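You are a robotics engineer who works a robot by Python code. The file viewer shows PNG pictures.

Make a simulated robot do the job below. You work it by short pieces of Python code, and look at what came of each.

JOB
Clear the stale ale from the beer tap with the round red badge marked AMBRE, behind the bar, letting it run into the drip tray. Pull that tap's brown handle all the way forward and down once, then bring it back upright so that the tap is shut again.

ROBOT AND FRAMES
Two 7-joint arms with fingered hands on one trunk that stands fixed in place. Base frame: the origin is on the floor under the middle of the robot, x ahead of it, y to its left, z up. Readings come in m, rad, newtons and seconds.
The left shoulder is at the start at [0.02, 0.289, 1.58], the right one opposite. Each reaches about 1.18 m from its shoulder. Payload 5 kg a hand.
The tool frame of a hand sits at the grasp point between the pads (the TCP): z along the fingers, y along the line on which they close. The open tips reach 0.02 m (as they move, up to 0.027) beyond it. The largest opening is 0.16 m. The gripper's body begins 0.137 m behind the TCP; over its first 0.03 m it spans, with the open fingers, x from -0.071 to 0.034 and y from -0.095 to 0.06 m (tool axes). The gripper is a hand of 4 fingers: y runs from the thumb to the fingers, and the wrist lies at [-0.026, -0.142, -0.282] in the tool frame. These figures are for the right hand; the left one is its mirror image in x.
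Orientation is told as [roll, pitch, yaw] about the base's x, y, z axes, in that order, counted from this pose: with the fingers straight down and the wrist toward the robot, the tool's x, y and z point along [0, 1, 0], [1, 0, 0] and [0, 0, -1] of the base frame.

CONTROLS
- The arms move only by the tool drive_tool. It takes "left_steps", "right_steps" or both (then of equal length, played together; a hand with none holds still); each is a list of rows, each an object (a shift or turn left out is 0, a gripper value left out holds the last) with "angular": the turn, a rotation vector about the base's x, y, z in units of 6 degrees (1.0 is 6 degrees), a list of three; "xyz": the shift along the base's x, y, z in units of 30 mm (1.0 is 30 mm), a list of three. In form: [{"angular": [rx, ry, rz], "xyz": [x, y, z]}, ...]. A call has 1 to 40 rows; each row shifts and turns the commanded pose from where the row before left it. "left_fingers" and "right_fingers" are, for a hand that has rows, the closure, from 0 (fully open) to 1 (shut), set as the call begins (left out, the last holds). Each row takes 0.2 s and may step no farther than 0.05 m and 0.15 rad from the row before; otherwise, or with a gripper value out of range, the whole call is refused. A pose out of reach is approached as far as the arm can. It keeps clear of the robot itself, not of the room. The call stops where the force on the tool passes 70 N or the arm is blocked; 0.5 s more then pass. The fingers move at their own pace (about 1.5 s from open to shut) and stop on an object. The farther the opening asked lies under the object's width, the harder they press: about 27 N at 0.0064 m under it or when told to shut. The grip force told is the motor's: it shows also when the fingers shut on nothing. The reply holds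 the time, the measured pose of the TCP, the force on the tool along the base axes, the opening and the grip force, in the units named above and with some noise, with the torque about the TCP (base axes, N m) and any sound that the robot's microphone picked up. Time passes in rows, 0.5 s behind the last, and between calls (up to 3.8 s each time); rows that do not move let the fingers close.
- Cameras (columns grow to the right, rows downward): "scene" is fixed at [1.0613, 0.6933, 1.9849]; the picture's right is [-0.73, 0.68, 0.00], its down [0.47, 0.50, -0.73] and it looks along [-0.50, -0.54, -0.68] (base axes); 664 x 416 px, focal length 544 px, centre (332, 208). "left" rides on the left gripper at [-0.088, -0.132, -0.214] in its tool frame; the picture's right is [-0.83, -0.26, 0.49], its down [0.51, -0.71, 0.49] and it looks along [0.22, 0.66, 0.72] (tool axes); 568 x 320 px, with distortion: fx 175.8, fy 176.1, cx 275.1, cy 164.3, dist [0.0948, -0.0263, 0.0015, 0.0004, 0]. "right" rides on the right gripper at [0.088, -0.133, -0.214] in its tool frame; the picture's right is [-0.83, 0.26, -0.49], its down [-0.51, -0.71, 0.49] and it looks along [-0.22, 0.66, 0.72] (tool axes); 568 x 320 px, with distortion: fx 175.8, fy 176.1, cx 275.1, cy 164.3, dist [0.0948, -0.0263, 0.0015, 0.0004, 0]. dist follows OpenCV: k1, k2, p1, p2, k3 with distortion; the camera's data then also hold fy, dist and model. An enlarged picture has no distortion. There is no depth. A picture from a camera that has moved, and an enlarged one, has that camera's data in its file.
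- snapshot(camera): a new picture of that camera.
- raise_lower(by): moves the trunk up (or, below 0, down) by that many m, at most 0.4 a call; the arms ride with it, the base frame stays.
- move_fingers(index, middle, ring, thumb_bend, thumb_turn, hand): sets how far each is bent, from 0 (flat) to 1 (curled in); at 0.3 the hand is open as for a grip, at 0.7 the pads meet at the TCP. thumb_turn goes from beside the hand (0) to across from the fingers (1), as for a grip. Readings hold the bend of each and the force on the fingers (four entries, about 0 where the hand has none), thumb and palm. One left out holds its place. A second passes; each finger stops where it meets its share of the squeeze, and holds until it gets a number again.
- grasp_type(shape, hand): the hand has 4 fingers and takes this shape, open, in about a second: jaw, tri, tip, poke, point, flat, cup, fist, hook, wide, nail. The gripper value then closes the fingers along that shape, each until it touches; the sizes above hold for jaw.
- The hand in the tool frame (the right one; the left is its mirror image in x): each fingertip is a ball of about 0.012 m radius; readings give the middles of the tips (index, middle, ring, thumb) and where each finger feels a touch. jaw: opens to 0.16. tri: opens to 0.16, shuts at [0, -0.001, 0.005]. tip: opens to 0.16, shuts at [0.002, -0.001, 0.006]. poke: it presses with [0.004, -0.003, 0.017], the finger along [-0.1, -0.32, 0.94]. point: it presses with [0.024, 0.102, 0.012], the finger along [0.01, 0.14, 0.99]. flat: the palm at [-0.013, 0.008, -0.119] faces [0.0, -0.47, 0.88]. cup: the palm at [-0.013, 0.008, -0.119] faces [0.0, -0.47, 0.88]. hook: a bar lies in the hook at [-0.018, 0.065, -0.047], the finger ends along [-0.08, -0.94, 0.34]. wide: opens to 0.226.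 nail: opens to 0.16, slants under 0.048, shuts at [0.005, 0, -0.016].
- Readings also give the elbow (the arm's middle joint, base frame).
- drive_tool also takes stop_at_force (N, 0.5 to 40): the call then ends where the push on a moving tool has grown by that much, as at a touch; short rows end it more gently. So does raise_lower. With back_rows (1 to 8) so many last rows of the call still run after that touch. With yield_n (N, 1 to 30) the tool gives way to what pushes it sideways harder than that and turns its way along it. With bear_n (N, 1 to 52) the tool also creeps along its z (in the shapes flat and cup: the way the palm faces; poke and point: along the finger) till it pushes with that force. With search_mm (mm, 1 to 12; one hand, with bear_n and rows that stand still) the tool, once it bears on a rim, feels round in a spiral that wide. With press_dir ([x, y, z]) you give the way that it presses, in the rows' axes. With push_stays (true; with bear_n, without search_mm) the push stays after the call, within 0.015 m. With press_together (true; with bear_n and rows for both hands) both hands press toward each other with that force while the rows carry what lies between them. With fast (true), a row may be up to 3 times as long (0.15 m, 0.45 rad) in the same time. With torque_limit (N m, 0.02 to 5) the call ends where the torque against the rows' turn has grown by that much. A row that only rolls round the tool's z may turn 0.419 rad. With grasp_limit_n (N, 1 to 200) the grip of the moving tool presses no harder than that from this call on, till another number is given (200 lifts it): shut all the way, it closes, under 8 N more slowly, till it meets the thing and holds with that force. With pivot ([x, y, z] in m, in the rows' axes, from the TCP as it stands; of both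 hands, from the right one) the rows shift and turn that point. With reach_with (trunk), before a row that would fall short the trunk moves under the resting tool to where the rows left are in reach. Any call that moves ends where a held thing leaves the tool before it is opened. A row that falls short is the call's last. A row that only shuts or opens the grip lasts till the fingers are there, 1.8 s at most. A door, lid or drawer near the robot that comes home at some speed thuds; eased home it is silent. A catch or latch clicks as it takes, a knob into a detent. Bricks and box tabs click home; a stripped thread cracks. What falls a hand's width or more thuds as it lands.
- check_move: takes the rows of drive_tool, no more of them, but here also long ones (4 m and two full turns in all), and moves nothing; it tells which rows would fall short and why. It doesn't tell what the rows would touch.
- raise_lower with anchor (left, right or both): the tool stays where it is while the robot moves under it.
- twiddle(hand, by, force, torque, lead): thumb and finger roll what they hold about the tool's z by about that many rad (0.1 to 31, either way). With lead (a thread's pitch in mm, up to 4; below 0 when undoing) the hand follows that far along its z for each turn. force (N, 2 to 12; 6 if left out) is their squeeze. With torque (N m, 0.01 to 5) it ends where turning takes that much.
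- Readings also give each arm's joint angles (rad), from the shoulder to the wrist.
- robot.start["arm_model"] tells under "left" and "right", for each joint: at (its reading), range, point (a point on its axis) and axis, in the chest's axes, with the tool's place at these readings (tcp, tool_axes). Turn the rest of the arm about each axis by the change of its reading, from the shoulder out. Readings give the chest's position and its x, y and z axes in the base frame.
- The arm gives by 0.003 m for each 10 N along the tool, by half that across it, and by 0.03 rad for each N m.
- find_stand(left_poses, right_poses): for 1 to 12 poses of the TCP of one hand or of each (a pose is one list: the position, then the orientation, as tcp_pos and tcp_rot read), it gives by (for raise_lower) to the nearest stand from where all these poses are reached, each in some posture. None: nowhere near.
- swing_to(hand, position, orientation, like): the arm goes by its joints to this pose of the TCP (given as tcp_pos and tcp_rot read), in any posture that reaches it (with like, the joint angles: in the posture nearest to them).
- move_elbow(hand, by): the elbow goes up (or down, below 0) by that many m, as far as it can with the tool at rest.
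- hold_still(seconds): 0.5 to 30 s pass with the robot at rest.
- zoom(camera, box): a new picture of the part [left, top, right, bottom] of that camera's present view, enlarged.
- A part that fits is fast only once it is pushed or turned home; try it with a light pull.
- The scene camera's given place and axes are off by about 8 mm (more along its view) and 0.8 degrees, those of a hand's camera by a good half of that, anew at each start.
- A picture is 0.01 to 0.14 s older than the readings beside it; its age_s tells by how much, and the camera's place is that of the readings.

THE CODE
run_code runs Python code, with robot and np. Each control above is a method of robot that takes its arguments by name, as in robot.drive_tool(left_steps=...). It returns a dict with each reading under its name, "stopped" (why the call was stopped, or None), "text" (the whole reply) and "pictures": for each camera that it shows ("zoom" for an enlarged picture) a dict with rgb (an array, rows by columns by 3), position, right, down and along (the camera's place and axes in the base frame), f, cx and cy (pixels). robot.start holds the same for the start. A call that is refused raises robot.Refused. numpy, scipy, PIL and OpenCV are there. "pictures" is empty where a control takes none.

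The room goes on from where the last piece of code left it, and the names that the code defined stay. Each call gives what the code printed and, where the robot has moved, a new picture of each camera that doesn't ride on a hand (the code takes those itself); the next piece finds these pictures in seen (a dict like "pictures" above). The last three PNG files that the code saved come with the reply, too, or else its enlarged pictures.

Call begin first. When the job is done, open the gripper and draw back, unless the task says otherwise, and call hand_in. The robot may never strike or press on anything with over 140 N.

Request:
begin()

```text
The code runs in /workdir/runs/start0.
time: 0.0
left_tcp_pos: [0.6117, 0.5647, 1.5521]
left_tcp_rot: [0.0, 0.0, -0.002]
left_wrist_force: [0.4, 0.2, 0.6]
left_wrist_torque: [-0.03, 0.02, -0.02]
left_grip_width: 0.1597
left_finger_force: 0.1
left_shape: jaw
left_bend: [0.3, 0.3, 0.3, 0.3, 0.97]
left_finger forces: [0.1, 0.0, 0.0, 0.0, 0.1, 0.0]
left_fingertips: [[-0.0115, 0.0911, 0.0046], [0.0182, 0.092, 0.0056], [0.0478, 0.093, -0.0001], [-0.0003, -0.0934, 0.0037]]
left_joint angles: [2.606, -0.18, -0.993, 1.801, -1.874, 1.019, 1.716]
left_elbow: [0.2658, 0.2364, 1.9529]
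right_tcp_pos: [0.5968, 0.0737, 1.5824]
right_tcp_rot: [-0.002, 0.002, -0.002]
right_wrist_force: [0.5, 0.1, 0.0]
right_wrist_torque: [0.03, -0.02, -0.03]
right_grip_width: 0.1596
right_finger_force: 0.1
right_shape: jaw
right_bend: [0.3, 0.3, 0.3, 0.3, 0.97]
right_finger forces: [0.0, 0.1, 0.0, 0.0, 0.1, 0.0]
right_fingertips: [[0.0104, 0.0911, 0.0043], [-0.0183, 0.0926, 0.0061], [-0.0482, 0.0931, 0.0004], [-0.0005, -0.0931, 0.0036]]
right_joint angles: [2.669, 0.098, 0.995, 1.733, 1.993, 1.025, -1.759]
right_elbow: [0.242, -0.3035, 1.9709]
trunk travel left (down, up): [-0.581, 0.109]
chest position: [0.0103, 0.0038, 1.579]
chest axes: [[1.0, -0.0004, -0.0066], [0.0004, 1.0, -0.0024], [0.0066, 0.0024, 1.0]]
at 0 s; pictures: scene
```

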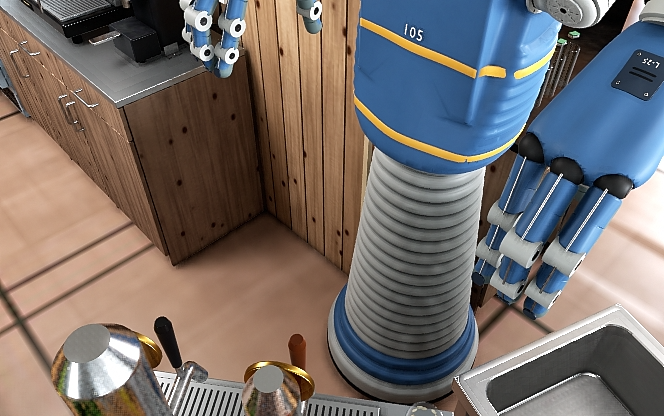

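```python
from PIL import Image
import json
def save(p,name,scale=1):
    im=Image.fromarray(p['rgb'])
    if scale!=1: im=im.resize((int(im.width*scale),int(im.height*scale)),Image.LANCZOS)
    im.save(name)
L=robot.snapshot(camera='left'); R=robot.snapshot(camera='right')
print(L['text']); print(L['pictures'].keys())
for k,v in L['pictures']['left'].items():
    if k!='rgb': print(k,v)
save(L['pictures']['left'],'l.png',2); save(R['pictures']['right'],'r.png',2)
z=robot.zoom(camera='scene',box=[40,270,400,416]); save(z['pictures']['zoom'],'z.png')
print(robot.start.keys()); print(robot.start['arm_model'])
```

```text
taken
dict_keys(['left'])
position [0.4778 0.4748 1.7671]
right [-0.2605 -0.8343 -0.4859]
down [-0.7089  0.5069 -0.4903]
along [ 0.6553  0.2167 -0.7236]
f 175.8
cx 275.1
cy 164.3
fy 176.1
dist [ 0.0948 -0.0263  0.0015  0.0004  0.    ]
model radial
age_s 0.027
dict_keys(['stopped', 'text', 'time', 'left_tcp_pos', 'left_tcp_rot', 'left_wrist_force', 'left_wrist_torque', 'left_grip_width', 'left_finger_force', 'left_shape', 'left_bend', 'left_finger forces', 'left_fingertips', 'left_joint angles', 'left_elbow', 'right_tcp_pos', 'right_tcp_rot', 'right_wrist_force', 'right_wrist_torque', 'right_grip_width', 'right_finger_force', 'right_shape', 'right_bend', 'right_finger forces', 'right_fingertips', 'right_joint angles', 'right_elbow', 'trunk travel left (down, up)', 'chest position', 'chest axes', 'pictures', 'arm_model'])
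{'left': {'at': [2.6056, -0.17925, -0.99309, 1.80153, -1.87413, 1.0198, 1.71566], 'range': [[-1.15192, 2.96706], [-0.40143, 2.56563], [-2.56563, 2.56563], [0.03491, 2.51327], [-2.86234, 2.86234], [-2.00713, 2.00713], [-3.00197, 3.00197]], 'point': [[0.0096, 0.2044, 0.0015], [0.0096, 0.2853, 0.0017], [0.0763, 0.2611, 0.1156], [0.2508, 0.2332, 0.3763], [0.3272, 0.3452, 0.3595], [0.4446, 0.5821, 0.2654], [0.4783, 0.5822, 0.2219]], 'axis': [[0.0, -1.0, -0.0024], [-0.8631, -0.0012, 0.505], [-0.4969, 0.1803, -0.8489], [-0.6739, 0.5361, 0.5084], [-0.4186, -0.8441, 0.3352], [-0.7824, 0.1476, -0.6051], [-0.6121, -0.0026, 0.7908]], 'slides': [False, False, False, False, False, False, False], 'tcp': [0.5907, 0.5567, -0.0148], 'tool_axes': [[0.001, 1.0, 0.0041], [0.9999, -0.0011, 0.0129], [0.0129, 0.0041, -0.9999]]}, 'right': {'at': [2.66861, 0.09791, 0.99519, 1.73224, 1.99404, 1.02451, -1.75877], 'range': [[-1.15192, 2.96706], [-0.40143, 2.56563], [-2.56563, 2.56563], [0.03491, 2.51327], [-2.86234, 2.86234], [-2.00713, 2.00713], [-3.00197, 3.00197]], 'point': [[0.0096, -0.212, 0.0005], [0.0096, -0.2929, 0.0003], [0.0697, -0.3063, 0.1195], [0.2279, -0.3086, 0.3918], [0.3048, -0.1964, 0.3803], [0.4295, 0.0395, 0.2932], [0.4631, 0.0397, 0.2497]], 'axis': [[0.0, -1.0, -0.0024], [0.8932, 0.0011, -0.4496], [0.4475, -0.0999, 0.8887], [-0.7253, 0.5408, 0.426], [0.4444, 0.8404, -0.3102], [-0.7773, 0.1895, -0.5999], [0.6114, 0.0028, -0.7913]], 'slides': [False, False, False, False, False, False, False], 'tcp': [0.5754, 0.0669, 0.0131], 'tool_axes': [[0.0005, 1.0, 0.0039], [0.9999, -0.0006, 0.0121], [0.0121, 0.0039, -0.9999]]}}
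at 0 s; pictures: l.png, r.png, z.png
```

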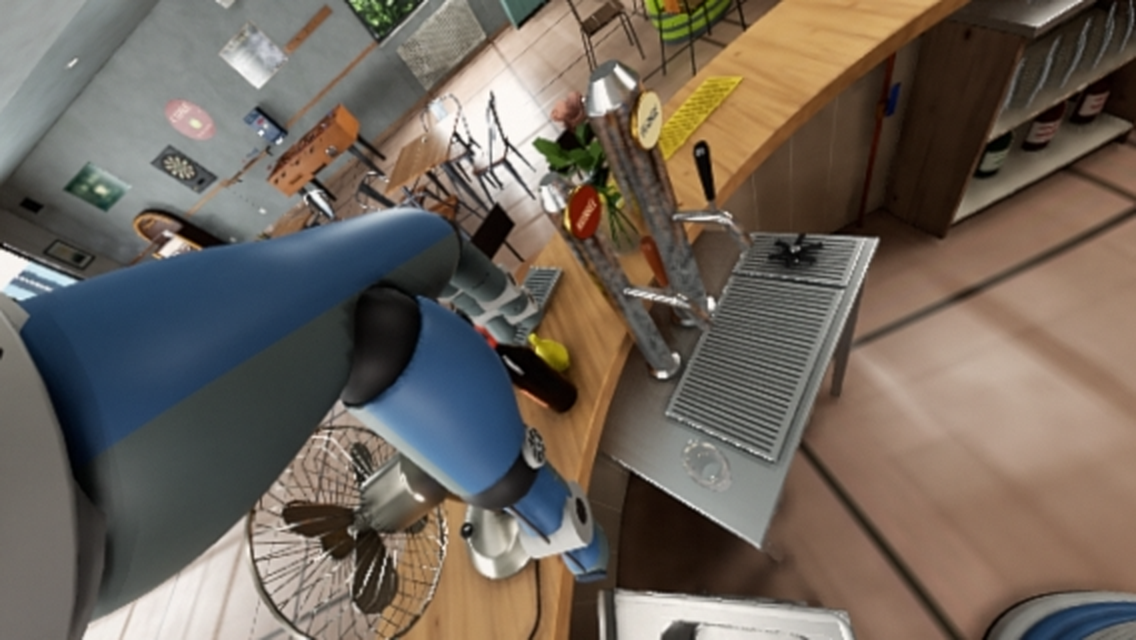

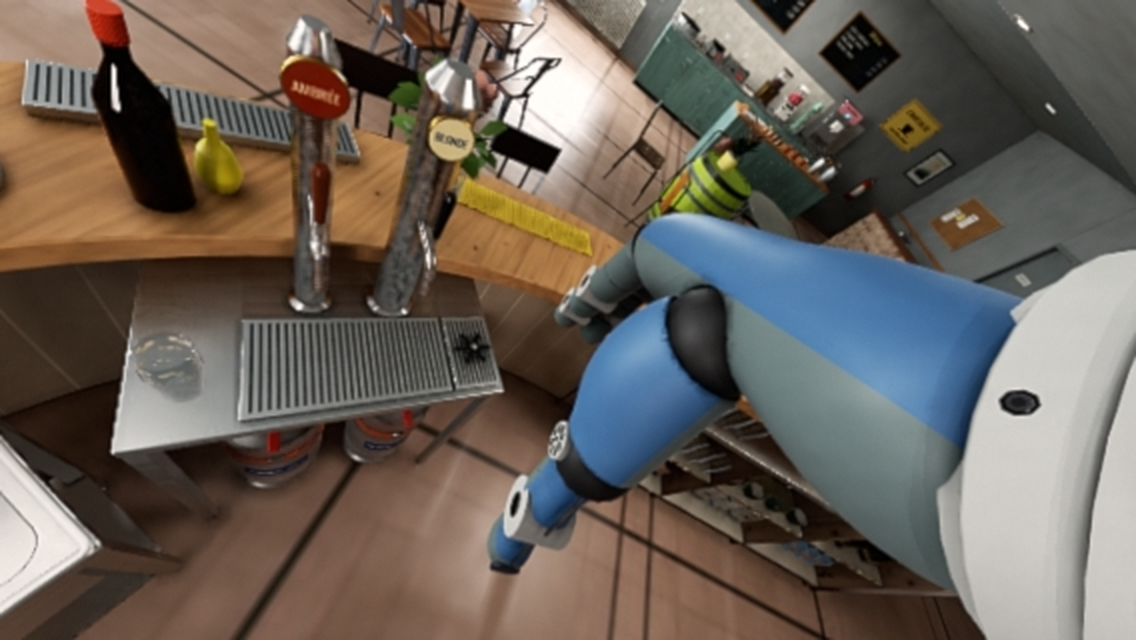

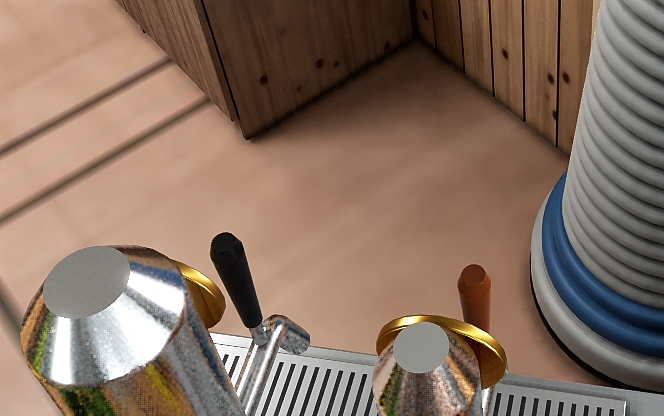

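```python
zl=robot.zoom(camera='left',box=[270,80,390,200])['pictures']['zoom']; save(zl,'zl.png')
zr=robot.zoom(camera='right',box=[100,20,240,170])['pictures']['zoom']; save(zr,'zr.png')
zs=robot.zoom(camera='scene',box=[230,316,370,416])['pictures']['zoom']; save(zs,'zs.png')
for z in (zl,zr,zs):
    print({k:(v if k!='rgb' else v.shape) for k,v in z.items()})
```

```text
{'position': array([0.4778, 0.4748, 1.7671]), 'right': array([-0.2605, -0.8343, -0.4859]), 'down': array([-0.7089,  0.5069, -0.4903]), 'along': array([ 0.6553,  0.2167, -0.7236]), 'f': 474.6, 'cx': 141.0, 'cy': 223.3, 'age_s': 0.027, 'rgb': (319, 568, 3)}
{'position': array([0.4634, 0.1632, 1.7969]), 'right': array([ 0.2585, -0.8342,  0.4871]), 'down': array([-0.7108, -0.5058, -0.4889]), 'along': array([ 0.6541, -0.2199, -0.7237]), 'f': 391.4, 'cx': 504.9, 'cy': 306.4, 'age_s': 0.018, 'rgb': (319, 568, 3)}
{'position': array([1.0613, 0.6933, 1.9849]), 'right': array([-0.7318,  0.6815,  0.    ]), 'down': array([ 0.465 ,  0.4993, -0.731 ]), 'along': array([-0.4982, -0.535 , -0.6823]), 'f': 2262.6, 'cx': 465.1, 'cy': -449.3, 'age_s': 0.081, 'rgb': (416, 664, 3)}
at 0 s; pictures: zl.png, zr.png, zs.png
```

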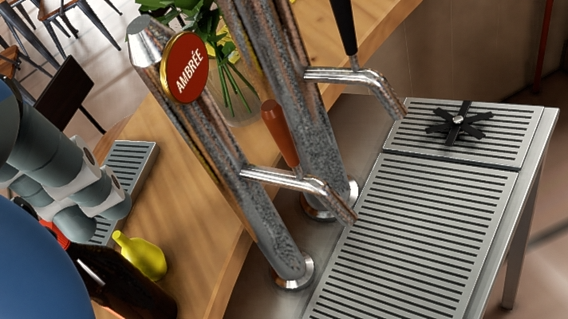

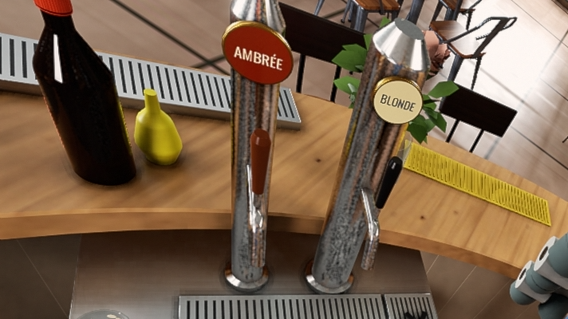

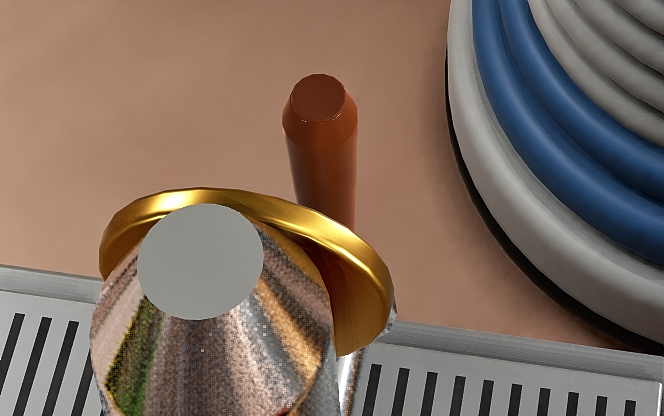

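```python
zl2=robot.zoom(camera='left',box=[305,112,365,170])['pictures']['zoom']; save(zl2,'zl2.png',2)
zr2=robot.zoom(camera='right',box=[130,75,190,150])['pictures']['zoom']; save(zr2,'zr2.png',2)
def ray(p,u,v):
    d=p['along']+p['right']*(u-p['cx'])/p['f']+p['down']*(v-p['cy'])/p.get('fy',p['f'])
    return np.array(p['position']),d/np.linalg.norm(d)
def tri(*obs):
    A=np.zeros((3,3));b=np.zeros(3);rs=[]
    for p,u,v in obs:
        o,d=ray(p,u,v);M=np.eye(3)-np.outer(d,d);A+=M;b+=M@o;rs.append((o,M))
    x=np.linalg.solve(A,b)
    return x.round(4),[round(float(np.linalg.norm(M@(x-o))),4) for o,M in rs]
def proj(p,x):
    d=np.array(x)-p['position'];z=d@p['along']
    return np.array([p['cx']+p['f']*(d@p['right'])/z,p['cy']+p.get('fy',p['f'])*(d@p['down'])/z])
print('top',tri((zl,269,104),(zr,260,133),(zs,318,98)))
print('top2',tri((zl,269,104),(zr,260,133)))
print('col top',tri((zl,137,25),(zs,200,262)))
print('badge',tri((zl,185,67),(zr,258,53)))
print('base',tri((zl,299,177),(zr,256,200)))
print('spout',tri((zl,350,220),(zr,256,264)))
```

```text
top (array([0.8385, 0.4041, 1.4238]), [0.0069, 0.0036, 0.0097])
top2 (array([0.8423, 0.4099, 1.4168]), [0.0007, 0.0007])
col top (array([0.9272, 0.4731, 1.5287]), [0.0081, 0.0081])
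badge (array([0.9107, 0.4609, 1.4621]), [0.0009, 0.0009])
base (array([0.8409, 0.4123, 1.2947]), [0.0027, 0.0027])
spout (array([0.8038, 0.3826, 1.2083]), [0.0002, 0.0002])
at 0 s; pictures: zl2.png, zr2.png
```

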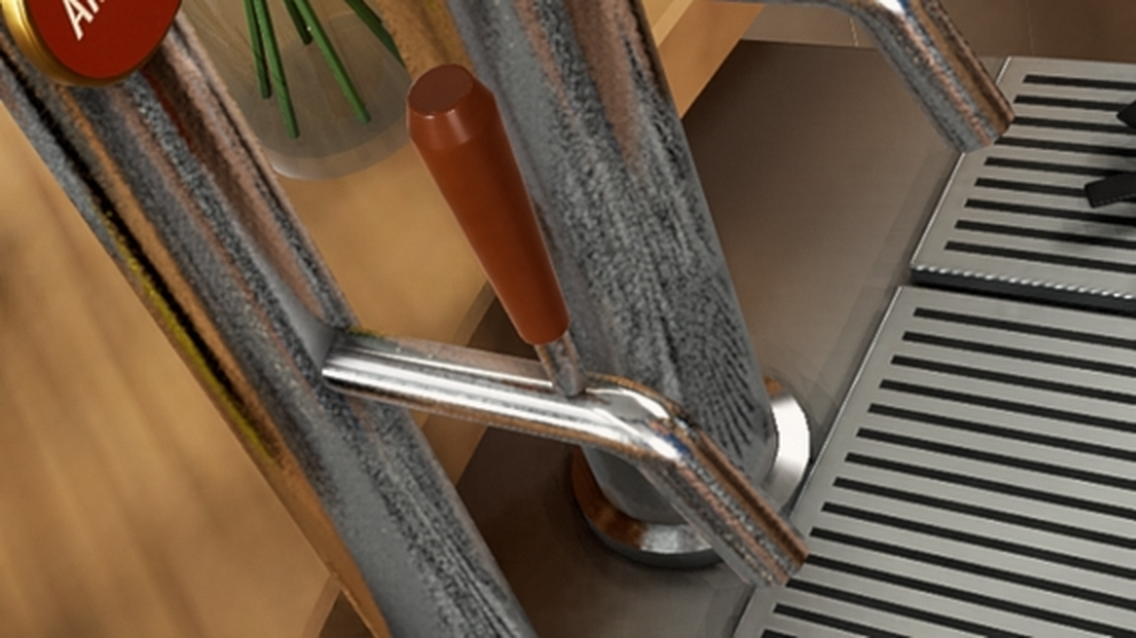

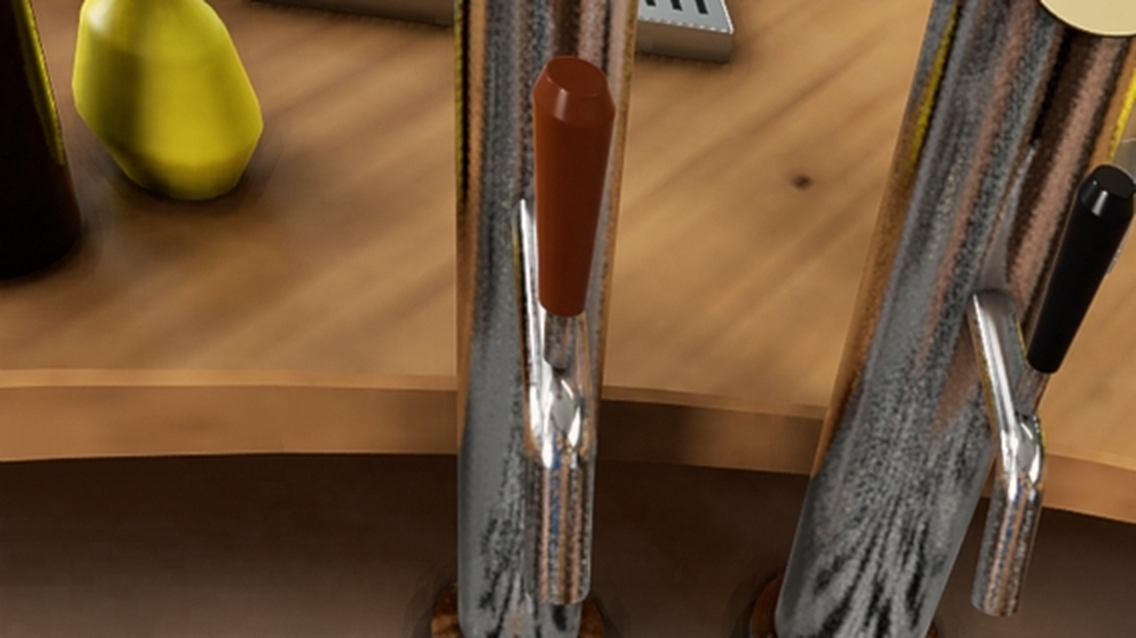

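```python
def t2(a,b): return tri((zl2,a[0]/2,a[1]/2),(zr2,b[0]/2,b[1]/2))
print('top',t2((441,90),(573,76)))
print('hbot',t2((546,331),(562,305)))
print('stem',t2((570,388),(561,365)))
print('tip',t2((783,566),(565,595)))
print('root',t2((342,360),(545,215)))
print('black top', tri((zr2,1112/2,180/2),(z0:=robot.zoom(camera='left',box=[320,60,400,140])['pictures']['zoom'],0,0))[0] if False else '')
zl3=robot.zoom(camera='left',box=[300,100,450,280])['pictures']['zoom']; save(zl3,'zl3.png',2)
zr3=robot.zoom(camera='right',box=[50,120,260,240])['pictures']['zoom']; save(zr3,'zr3.png',2)
```

```text
top (array([0.844 , 0.4103, 1.414 ]), [0.0004, 0.0004])
hbot (array([0.8432, 0.4105, 1.314 ]), [0.0004, 0.0004])
stem (array([0.8444, 0.4104, 1.2827]), [0.0002, 0.0002])
tip (array([0.8057, 0.3806, 1.2034]), [0.0013, 0.0013])
root (array([0.9083, 0.4612, 1.2743]), [0.0007, 0.0007])
black top
at 0 s; pictures: zl3.png, zr3.png
```

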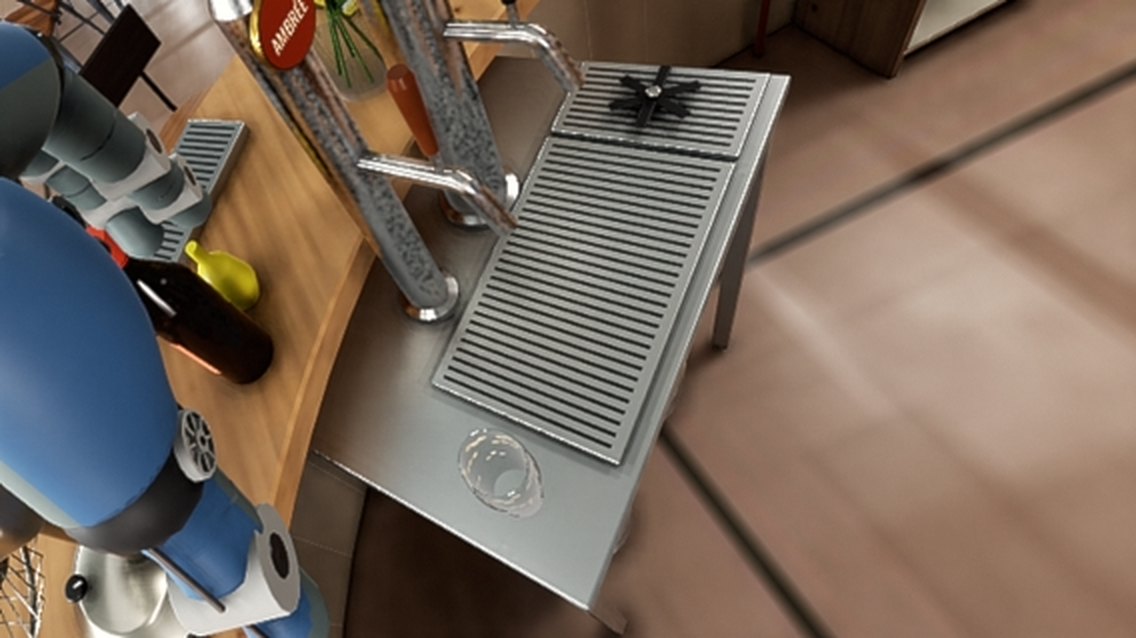

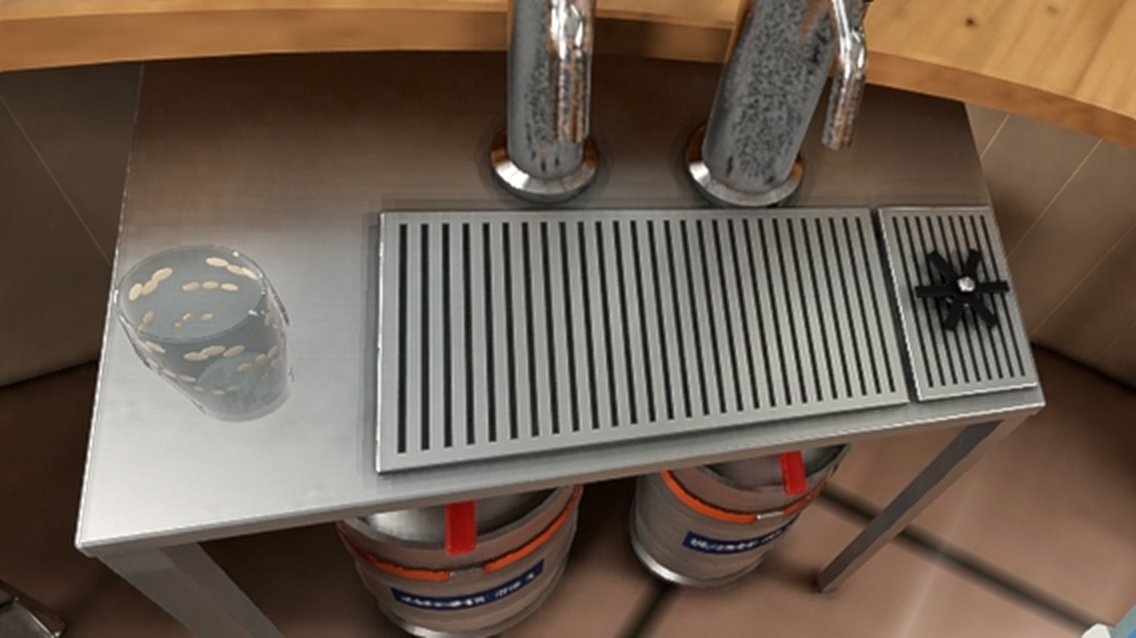

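```python
def t3(a,b): return tri((zl3,a[0]/2,a[1]/2),(zr3,b[0]/2,b[1]/2))
A=t3((433,383),(381,212));B=t3((618,462),(378,470));C=t3((737,158),(907,402));D=t3((552,136),(871,208))
print(A,B,C,D)
for a,b in ((A,B),(D,C)): d=a[0]-b[0];print(np.degrees(np.arctan2(d[1],d[0])))
for a,b in ((A,D),(B,C)): d=a[0]-b[0];print(np.degrees(np.arctan2(d[1],d[0]))-90)
print('table',t3((588,608),(78,545)),t3((790,76),(1043,404)))
print('glass rim',t3((495,470),(190,293)))
print('col base',t3((431,298),(545,165)))
Lp=L['pictures']['left'];Rp=R['pictures']['right']
print('black base',tri((zl,354,62),(zr,376,214)))
print('black spout',tri((zl,398,116),(zr,367,268)))
print('black top',tri((zs0:=robot.start['pictures']['scene'],162,322),(zr,396,160)))
print('blonde top',tri((zs0,87,343),(zr,406,28)))
print('badge edges',tri((zl,180,104),(zr,258,84)),tri((zl,188,31),(zr,255,22)))
```

```text
(array([0.8041, 0.5271, 0.964 ]), [0.0013, 0.0013]) (array([0.6398, 0.3988, 0.9623]), [0.0, 0.0]) (array([0.8657, 0.0976, 0.9813]), [0.0049, 0.0049]) (array([1.0384, 0.2204, 0.964 ]), [0.0004, 0.0004])
37.98587234879677
35.41509663054557
37.37760982154194
36.86989764584402
table (array([0.5368, 0.5008, 0.952 ]), [0.0006, 0.0006]) (array([ 0.94  , -0.0247,  0.9611]), [0.0035, 0.0035])
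glass rim (array([0.6534, 0.5069, 1.0917]), [0.0039, 0.0039])
col base (array([0.9185, 0.4751, 0.9442]), [0.0003, 0.0003])
black base (array([0.9438, 0.2765, 1.2997]), [0.0028, 0.0028])
black spout (array([0.9094, 0.2501, 1.2032]), [0.0021, 0.0021])
black top (array([0.9418, 0.2696, 1.4228]), [0.0086, 0.0086])
blonde top (array([1.0304, 0.3375, 1.545 ]), [0.0087, 0.0087])
badge edges (array([0.9526, 0.4868, 1.389 ]), [0.0029, 0.0029]) (array([0.878 , 0.4437, 1.5168]), [0.0001, 0.0001])
at 0 s; pictures: none, as the robot has not moved
```

```python
from scipy.spatial.transform import Rotation as Rot
R0=np.array([[0,1,0],[1,0,0],[0,0,-1]],float).T
def rpy2R(r): return Rot.from_euler('xyz',r).as_matrix()@R0
def R2rpy(Rm): return Rot.from_matrix(Rm@R0.T).as_euler('xyz')
th=np.radians(37.5); U=np.array([np.cos(th),np.sin(th),0]); V=np.array([-np.sin(th),np.cos(th),0]); Z=np.array([0,0,1.])
P=np.array([0.844,0.4103,1.277])
def uvz(x): d=np.array(x)-P; return np.round([d@U,d@V,x[2]],4)
def hinge(a): return Rot.from_rotvec(-V*np.radians(a)).as_matrix()   # a>0: top toward the robot
print(hinge(90)@Z, -U)
def handR(alpha,side):
    y=V*side; z=-Z; x=np.cross(y,z)
    return hinge(alpha)@np.array([x,y,z]).T
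def rows_between(p0,Ra,p1,Rb,n=None,ms=0.03,ma=0.1):
    d=np.array(p1)-np.array(p0); w=Rot.from_matrix(Rb@Ra.T).as_rotvec()
    if n is None: n=max(1,int(np.ceil(max(np.linalg.norm(d)/ms,np.linalg.norm(w)/ma))))
    return [{'xyz':list(map(float,d/n/0.03)),'angular':list(map(float,w/n/np.radians(6)))} for _ in range(n)]
st=robot.start
pl=np.array(st['left_tcp_pos']);Rl=rpy2R(st['left_tcp_rot'])
for side in (1,-1):
  for al in (20,35):
    rg=0.11
    poses=[(P+rg*Z+handR(al,side)@np.array([0,0,-0.12]),handR(al,side))]+[(P+hinge(a)@Z*rg,handR(al+a,side)) for a in range(0,101,10)]
    rows=[];p,Rm=pl,Rl
    for q,Rq in poses:
        rows+=rows_between(p,Rm,q,Rq,n=1);p,Rm=q,Rq
    r=robot.check_move(left_steps=rows)
    print(side,al,r['text'])
    print(robot.find_stand(left_poses=[list(map(float,q))+list(map(float,R2rpy(Rq))) for q,Rq in poses])['text'])
```

```text
[-7.93353340e-01 -6.08761429e-01  1.66533454e-16] [-0.79335334 -0.60876143 -0.        ]
1 20 left hand would fall short: row 1, 2, 3, 4, 5, 6, 7, 8, 9, 10, 11, 12 (row 1: joint 2, 7 at its end (1 is at the shoulder); short by 0.169 m and 1.379 rad; another posture of the arm reaches the last pose; with reach_with the robot looks for a place from which the rows are in reach)
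left fingertips at the last pose, as now bent (base frame): [[0.699, 0.414, 1.272], [0.711, 0.424, 1.246], [0.718, 0.43, 1.218], [0.814, 0.27, 1.262]]
by: None
1 35 left hand would fall short: row 1, 2, 3, 4, 5, 6, 7, 8, 9, 10, 11, 12 (row 1: joint 2, 7 at its end (1 is at the shoulder); short by 0.152 m and 1.274 rad; the last pose is in reach with the trunk moved by -0.15 m; with reach_with the robot looks for a place from which the rows are in reach)
left fingertips at the last pose, as now bent (base frame): [[0.697, 0.412, 1.271], [0.714, 0.426, 1.251], [0.726, 0.436, 1.226], [0.814, 0.27, 1.262]]
by: None
-1 20 left hand would fall short: row 8, 9, 10, 11, 12 (row 8: the arm would meet the other arm; short by 0.013 m and 0.122 rad; another posture of the arm reaches the last pose; with reach_with the robot looks for a place from which the rows are in reach)
left fingertips at the last pose, as now bent (base frame): [[0.819, 0.276, 1.253], [0.808, 0.266, 1.279], [0.793, 0.254, 1.302], [0.701, 0.417, 1.262]]
by: 0.0
-1 35 left hand would fall short: row 7 (row 7: the arm would meet the other arm; short by 0.018 m and 0.157 rad; another posture of the arm reaches the last pose; with reach_with the robot looks for a place from which the rows are in reach)
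left fingertips at the last pose, as now bent (base frame): [[0.82, 0.277, 1.256], [0.804, 0.263, 1.278], [0.785, 0.248, 1.294], [0.701, 0.417, 1.262]]
by: 0.0
at 0 s; pictures: scene
```

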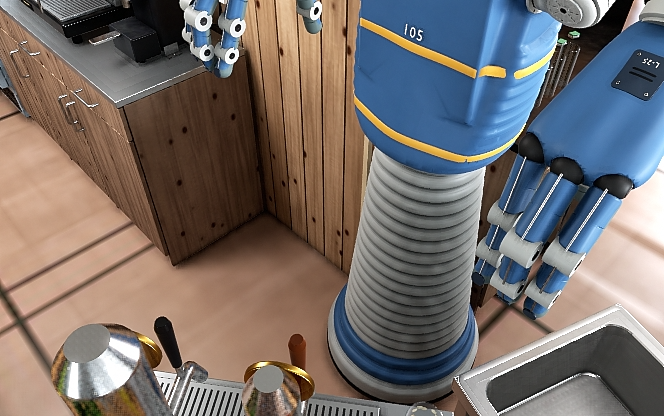

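```python
AM=robot.start['arm_model']
def fk(hand,q,st=None):
    st=st or robot.start
    m=AM[hand];T=np.eye(4);pts=[]
    for i in range(7):
        p=np.array(m['point'][i]);a=np.array(m['axis'][i]);a=a/np.linalg.norm(a)
        pts.append((T@np.r_[p,1])[:3])
        Rm=Rot.from_rotvec(a*(q[i]-m['at'][i])).as_matrix();Ti=np.eye(4);Ti[:3,:3]=Rm;Ti[:3,3]=p-Rm@p;T=T@Ti
    C=np.array(st['chest axes']).T;c=np.array(st['chest position'])
    return c+C@(T@np.r_[m['tcp'],1])[:3], C@T[:3,:3]@np.array(m['tool_axes']).T,[c+C@p for p in pts]
for h in ('left','right'):
    p,Rm,pts=fk(h,st[h+'_joint angles']);print(p.round(3),R2rpy(Rm).round(3),np.round(pts,3))
pr=np.array(st['right_tcp_pos']);Rr=rpy2R(st['right_tcp_rot'])
for tgt,yaw in (((0.85,-0.08,1.47),45),((0.85,-0.08,1.47),60),((0.8,-0.1,1.47),45),((0.8,-0.1,1.47),30)):
    rows=rows_between(pr,Rr,tgt,rpy2R([0,0,np.radians(yaw)]))
    print(tgt,yaw,robot.check_move(right_steps=rows)['text'])
```

```text
[0.602 0.56  1.56 ] [ 0.003 -0.007 -0.001] [[0.02  0.208 1.58 ]
 [0.02  0.289 1.58 ]
 [0.087 0.265 1.693]
 [0.264 0.237 1.953]
 [0.34  0.349 1.936]
 [0.457 0.586 1.841]
 [0.49  0.586 1.797]]
[0.586 0.07  1.588] [-0.    -0.006 -0.001] [[ 0.02  -0.208  1.58 ]
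 [ 0.02  -0.289  1.58 ]
 [ 0.081 -0.302  1.699]
 [ 0.241 -0.304  1.97 ]
 [ 0.317 -0.192  1.958]
 [ 0.442  0.044  1.869]
 [ 0.475  0.044  1.825]]
(0.85, -0.08, 1.47) 45 right hand would fall short: row 10, 11 (row 10: joint 7 at its end (1 is at the shoulder); short by 0.004 m and 0.017 rad; another posture of the arm reaches the last pose; with reach_with the robot looks for a place from which the rows are in reach)
right fingertips at the last pose, as now bent (base frame): [[0.904, -0.009, 1.467], [0.926, -0.029, 1.466], [0.947, -0.049, 1.472], [0.782, -0.147, 1.469]]
(0.85, -0.08, 1.47) 60 right hand would fall short: row 9, 10, 11 (row 9: joint 7 at its end (1 is at the shoulder); short by 0.024 m and 0.087 rad; another posture of the arm reaches the last pose; with reach_with the robot looks for a place from which the rows are in reach)
right fingertips at the last pose, as now bent (base frame): [[0.883, 0.003, 1.467], [0.91, -0.011, 1.466], [0.935, -0.025, 1.472], [0.801, -0.162, 1.469]]
(0.8, -0.1, 1.47) 45 right hand would fall short: row 10 (row 10: joint 7 at its end (1 is at the shoulder); short by 0.016 m and 0.052 rad; another posture of the arm reaches the last pose; with reach_with the robot looks for a place from which the rows are in reach)
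right fingertips at the last pose, as now bent (base frame): [[0.854, -0.029, 1.468], [0.876, -0.049, 1.467], [0.897, -0.069, 1.472], [0.732, -0.167, 1.469]]
(0.8, -0.1, 1.47) 30 every row is in reach
right fingertips at the last pose, as now bent (base frame): [[0.871, -0.046, 1.468], [0.886, -0.071, 1.466], [0.902, -0.096, 1.472], [0.717, -0.148, 1.469]]
at 0 s; pictures: scene
```

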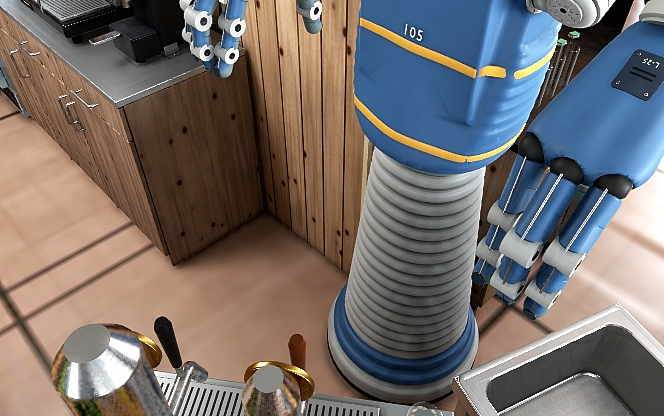

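```python
def camat(hand,p,Rm):
    s=1 if hand=='right' else -1
    return dict(position=np.array(p)+Rm@np.array([0.088*s,-0.133,-0.214]),right=Rm@np.array([-0.83,0.26*s,-0.49*s]),down=Rm@np.array([-0.51*s,-0.71,0.49]),along=Rm@np.array([-0.22*s,0.66,0.72]),f=175.8,cx=275.1,cy=164.3)
for tgt,rpy in (((0.85,-0.12,1.45),(0,0,35)),((0.9,-0.12,1.42),(0,-20,35)),((0.9,-0.12,1.42),(20,-20,35)),((0.9,-0.10,1.42),(20,-25,25)),((0.9,-0.10,1.42),(0,-30,45))):
    Rm=rpy2R(np.radians(rpy));c=camat('right',tgt,Rm)
    rows=rows_between(pr,Rr,tgt,Rm)
    print(tgt,rpy,uvz(c['position']),proj(c,P).round(),proj(c,P+0.14*Z).round(),proj(c,P-0.14*U).round(),robot.check_move(right_steps=rows)['text'][:110])
```

```text
(0.85, -0.12, 1.45) (0, 0, 35) [-0.4471 -0.3307  1.664 ] [142.  58.] [139.  -2.] [98. 78.] every row is in reach
right fingertips at the last pose, as now bent (base frame): [[0.916, -0.059, 1.448], [0
(0.9, -0.12, 1.42) (0, -20, 35) [-0.4725 -0.3582  1.5756] [101.  81.] [107.  22.] [34. 90.] every row is in reach
right fingertips at the last pose, as now bent (base frame): [[0.963, -0.061, 1.449], [0
(0.9, -0.12, 1.42) (20, -20, 35) [-0.4818 -0.4364  1.5918] [144. 138.] [139.  94.] [101. 156.] right hand would fall short: row 13, 14 (row 13: joint 7 at its end (1 is at the shoulder); short by 0.019 m a
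(0.9, -0.1, 1.42) (20, -25, 25) [-0.4772 -0.3824  1.5733] [106. 152.] [100. 101.] [ 51. 178.] every row is in reach
right fingertips at the last pose, as now bent (base frame): [[0.967, -0.055, 1.46], [0.
(0.9, -0.1, 1.42) (0, -30, 45) [-0.498  -0.3807  1.5388] [133. 111.] [150.  66.] [ 78. 112.] every row is in reach
right fingertips at the last pose, as now bent (base frame): [[0.947, -0.036, 1.463], [0
at 0 s; pictures: scene
```

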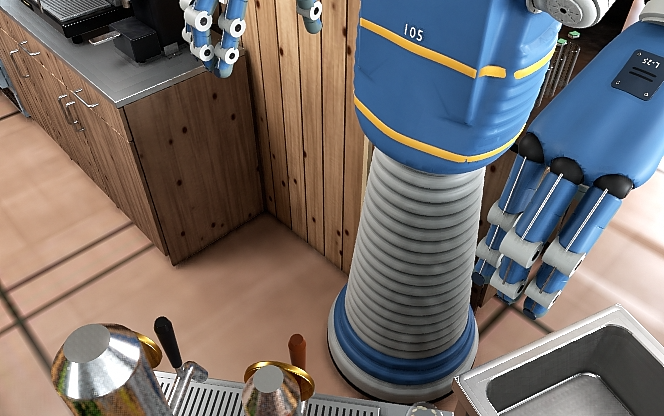

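```python
cmd={'left':[pl.copy(),Rl.copy()],'right':[pr.copy(),Rr.copy()]}
def brief(r,h='left'):
    print('t',r['time'],'stop',r['stopped'],'| uvz',uvz(r[h+'_tcp_pos']),'rot',np.degrees(r[h+'_tcp_rot']).round(1),'F',r[h+'_wrist_force'],'T',r[h+'_wrist_torque'],'w',r[h+'_grip_width'],'g',r[h+'_finger_force'],'q',r[h+'_joint angles'],'el',r[h+'_elbow'])
def goto(h,p,Rm,ms=0.025,ma=0.08,**kw):
    rows=rows_between(cmd[h][0],cmd[h][1],p,Rm,ms=ms,ma=ma)
    r=robot.drive_tool(**{h+'_steps':rows},**kw)
    if r['stopped']: cmd[h]=[np.array(r[h+'_tcp_pos']),rpy2R(r[h+'_tcp_rot'])]
    else: cmd[h]=[np.array(p,float),Rm.copy()]
    brief(r,h);return r
tgt=(0.92,-0.12,1.45);Rm=rpy2R(np.radians([3,-30,45]))
c=robot.check_move(right_steps=rows_between(pr,Rr,tgt,Rm))['text'];print(c)
if c.startswith('every'):
    r=goto('right',tgt,Rm);print(r['text'])
    R=robot.snapshot(camera='right');save(R['pictures']['right'],'r.png',2)
```

```text
right hand would fall short: row 13, 14 (row 13: joint 7 at its end (1 is at the shoulder); short by 0.026 m and 0.07 rad; another posture of the arm reaches the last pose; with reach_with the robot looks for a place from which the rows are in reach)
right fingertips at the last pose, as now bent (base frame): [[0.967, -0.055, 1.493], [0.99, -0.075, 1.491], [1.009, -0.096, 1.496], [0.862, -0.176, 1.402]]
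at 0 s; pictures: scene
```

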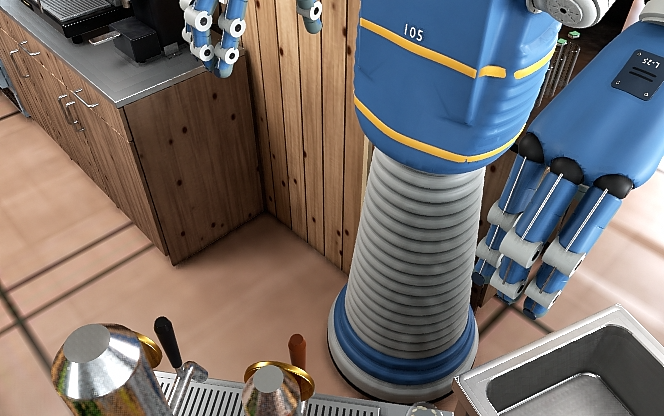

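```python
tgt=(0.92,-0.11,1.43);Rm=rpy2R(np.radians([3,-28,38]))
c=robot.check_move(right_steps=rows_between(pr,Rr,tgt,Rm))['text'];print(c)
if c.startswith('every'):
    r=goto('right',tgt,Rm);print(r['text'])
    R=robot.snapshot(camera='right');save(R['pictures']['right'],'r.png',2)
```

```text
every row is in reach
right fingertips at the last pose, as now bent (base frame): [[0.976, -0.051, 1.471], [0.996, -0.073, 1.469], [1.013, -0.097, 1.473], [0.854, -0.16, 1.385]]
t 3.2 stop stopped in row 8 (right hand): the arm was blocked; the commanded pose is now the measured one | uvz [-0.3429 -0.2365  1.5192] rot [ 2.6 -9.  14.2] F [-1.2, 0.0, 0.3] T [0.01, 0.04, 0.03] w 0.16 g 0.0 q [2.564, 0.204, 0.757, 1.782, 1.691, 0.567, -1.864] el [0.2819, -0.3604, 1.9387]
time: 3.2
left_tcp_pos: [0.6099, 0.561, 1.5549]
left_tcp_rot: [0.0, 0.002, -0.004]
left_wrist_force: [0.8, -0.6, 0.3]
left_wrist_torque: [0.04, 0.05, -0.02]
left_grip_width: 0.1598
left_finger_force: 0.0
left_shape: jaw
left_bend: [0.3, 0.3, 0.3, 0.3, 0.97]
left_finger forces: [0.0, 0.0, 0.0, 0.0, 0.1, 0.0]
left_fingertips: [[-0.0115, 0.0911, 0.0046], [0.0182, 0.092, 0.0056], [0.0478, 0.093, -0.0001], [-0.0003, -0.0934, 0.0037]]
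left_joint angles: [2.608, -0.178, -0.997, 1.801, -1.878, 1.025, 1.716]
left_elbow: [0.2622, 0.2365, 1.9503]
right_tcp_pos: [0.7159, 0.0139, 1.5192]
right_tcp_rot: [0.046, -0.157, 0.248]
right_wrist_force: [-1.2, 0.0, 0.3]
right_wrist_torque: [0.01, 0.04, 0.03]
right_grip_width: 0.16
right_finger_force: 0.0
right_shape: jaw
right_bend: [0.3, 0.3, 0.3, 0.3, 0.97]
right_finger forces: [0.0, 0.0, 0.0, 0.0, 0.0, 0.1]
right_fingertips: [[0.0113, 0.0924, 0.0046], [-0.0183, 0.0926, 0.0061], [-0.0482, 0.0931, 0.0004], [-0.0005, -0.0931, 0.0036]]
right_joint angles: [2.564, 0.204, 0.757, 1.782, 1.691, 0.567, -1.864]
right_elbow: [0.2819, -0.3604, 1.9387]
right joints allow a turn about the tool's z of: [2.269, -0.698]
the right upper arm leant on something, up to 86 N
trunk travel left (down, up): [-0.581, 0.109]
chest position: [0.0088, 0.0006, 1.5774]
chest axes: [[1.0, -0.0014, -0.0066], [0.0014, 1.0, -0.0008], [0.0066, 0.0008, 1.0]]
hardest press of base, trunk or arm so far: 77 N
stops so far: 1
stopped in row 8 (right hand): the arm was blocked; the commanded pose is now the measured one
at 3 s; hardest press of base, trunk or arm so far: 77 N; pictures: scene, r.png
```

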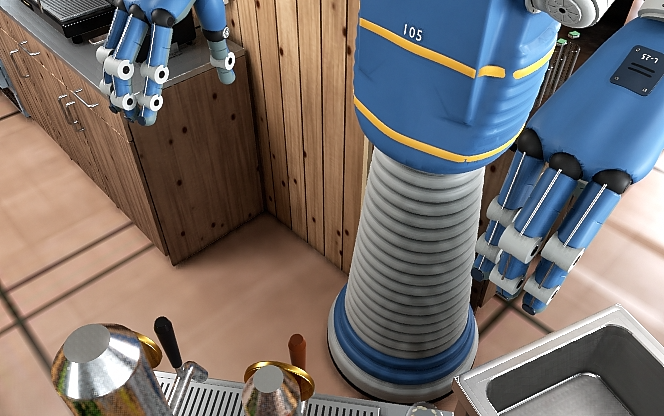

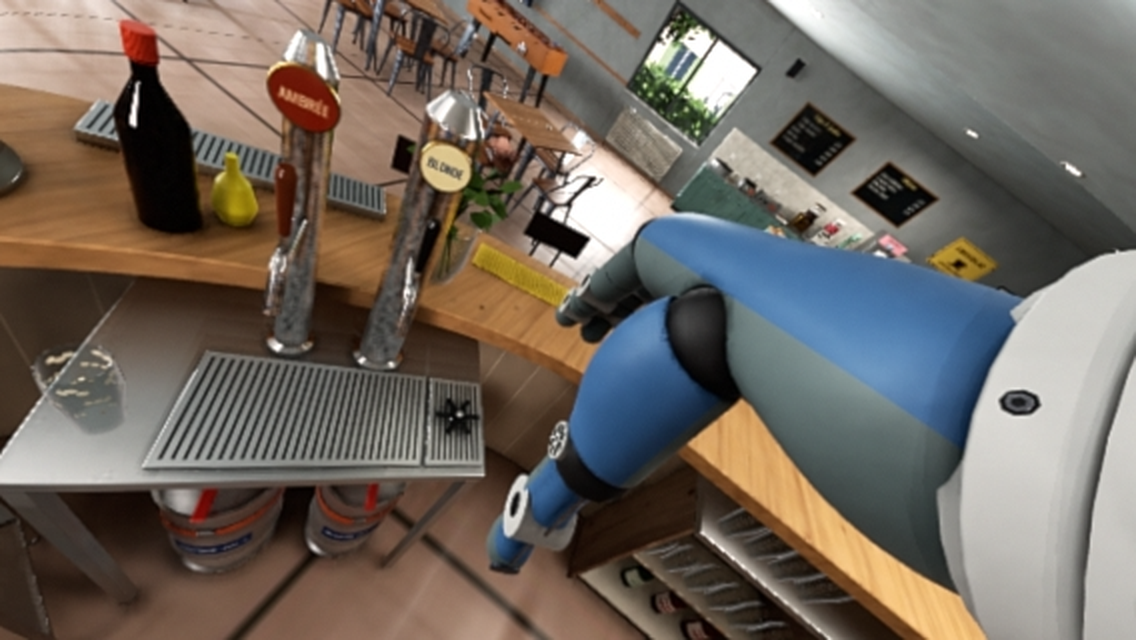

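```python
S=seen['scene']
def onz(p,u,v,z):
    o,d=ray(p,u,v);return (o+d*(z-o[2])/d[2]).round(3)
for uv in ((265,212),(350,272),(172,265),(30,118),(485,305)):
    print(uv,onz(S,*uv,0))
for uv in ((118,103),(247,50)): print(uv,onz(S,*uv,0.9))
z=robot.zoom(camera='scene',box=[120,0,450,206])['pictures']['zoom'];save(z,'z.png',1.5)
z=robot.zoom(camera='scene',box=[450,0,664,134])['pictures']['zoom'];save(z,'z2.png',1.5)
L=robot.snapshot(camera='left');save(L['pictures']['left'],'l.png',2)
print(np.round(fk('right',r['right_joint angles'],r)[2],3))
```

```text
(265, 212) [-0.107 -1.083  0.   ]
(350, 272) [-0.147 -0.479  0.   ]
(172, 265) [ 0.449 -1.093  0.   ]
(30, 118) [ 0.464 -2.829  0.   ]
(485, 305) [-0.456  0.072 -0.   ]
(118, 103) [ 0.46 -1.11  0.9 ]
(247, 50) [-0.137 -1.122  0.9  ]
[[ 0.018 -0.211  1.578]
 [ 0.018 -0.292  1.578]
 [ 0.09  -0.32   1.688]
 [ 0.281 -0.361  1.935]
 [ 0.378 -0.27   1.902]
 [ 0.534 -0.074  1.777]
 [ 0.572 -0.062  1.739]]
at 3 s; hardest press of base, trunk or arm so far: 77 N; pictures: z.png, z2.png, l.png
```

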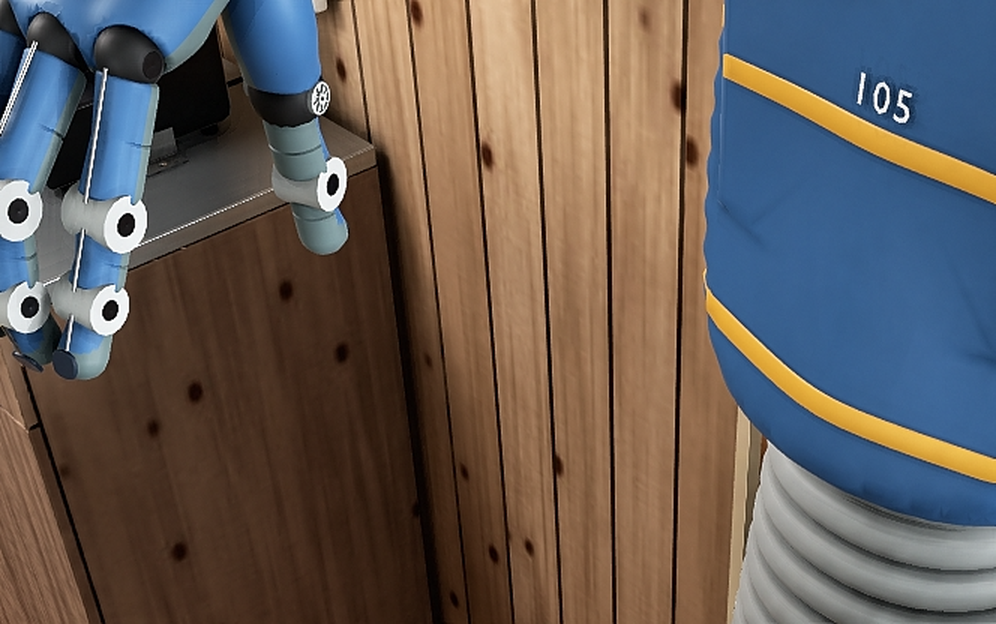

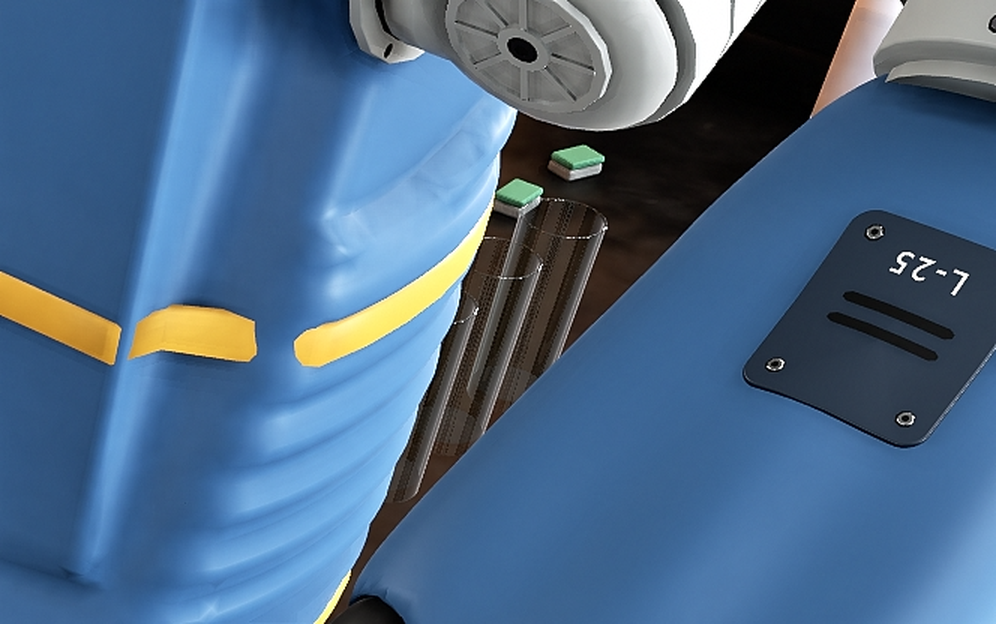

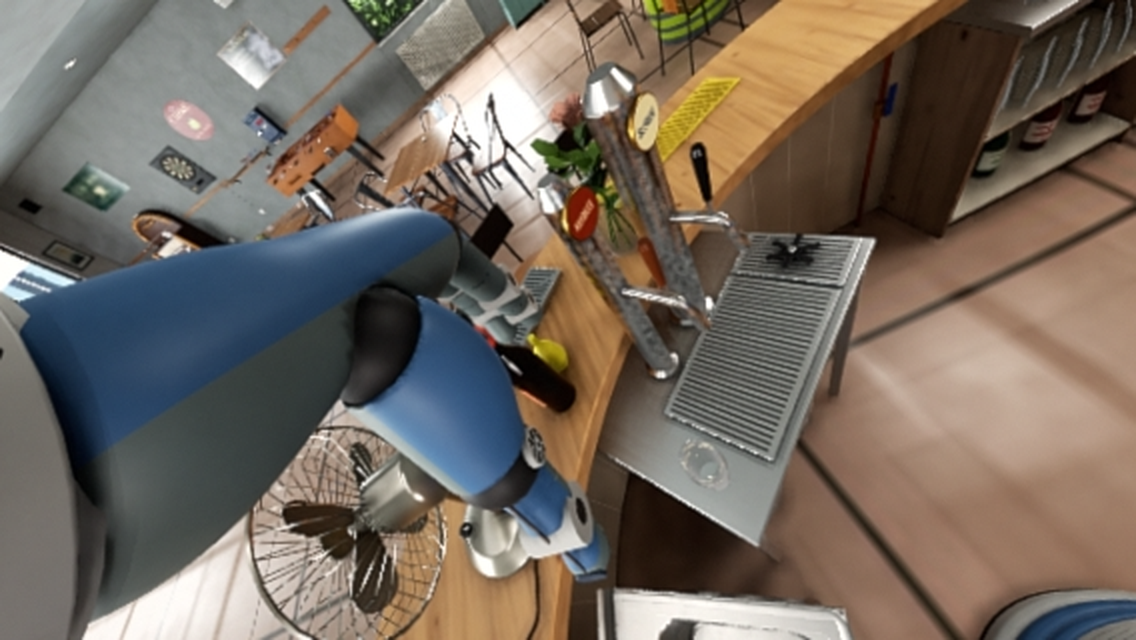

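```python
r=robot.swing_to(hand='right',position=list(map(float,pr)),orientation=list(map(float,st['right_tcp_rot'])),like=list(map(float,st['right_joint angles'])))
print(r['text'])
```

```text
time: 5.8
left_tcp_pos: [0.6111, 0.5655, 1.5521]
left_tcp_rot: [-0.002, 0.002, -0.002]
left_wrist_force: [-0.3, 0.0, -0.6]
left_wrist_torque: [-0.02, 0.05, 0.03]
left_grip_width: 0.1598
left_finger_force: 0.0
left_shape: jaw
left_bend: [0.3, 0.3, 0.3, 0.3, 0.97]
left_finger forces: [0.1, 0.1, 0.0, 0.0, 0.0, 0.0]
left_fingertips: [[-0.0115, 0.0911, 0.0046], [0.0182, 0.092, 0.0056], [0.0478, 0.093, -0.0001], [-0.0003, -0.0934, 0.0037]]
left_joint angles: [2.604, -0.176, -0.997, 1.798, -1.876, 1.025, 1.717]
left_elbow: [0.2625, 0.2412, 1.9501]
right_tcp_pos: [0.5954, 0.0739, 1.5826]
right_tcp_rot: [-0.003, 0.002, -0.002]
right_wrist_force: [0.0, 0.3, -0.1]
right_wrist_torque: [0.01, -0.01, 0.02]
right_grip_width: 0.16
right_finger_force: 0.1
right_shape: jaw
right_bend: [0.3, 0.3, 0.3, 0.3, 0.97]
right_finger forces: [0.0, 0.0, 0.1, 0.0, 0.0, 0.0]
right_fingertips: [[0.0113, 0.0924, 0.0046], [-0.0183, 0.0926, 0.0061], [-0.0482, 0.0931, 0.0004], [-0.0005, -0.0931, 0.0036]]
right_joint angles: [2.651, 0.11, 1.018, 1.73, 1.974, 1.051, -1.751]
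right_elbow: [0.2469, -0.3079, 1.965]
trunk travel left (down, up): [-0.581, 0.109]
chest position: [0.0105, 0.0029, 1.5776]
chest axes: [[1.0, 0.0, -0.0067], [0.0, 1.0, -0.0023], [0.0067, 0.0023, 1.0]]
hardest press of base, trunk or arm so far: 77 N
stops so far: 1
at 6 s; hardest press of base, trunk or arm so far: 77 N; pictures: scene
```

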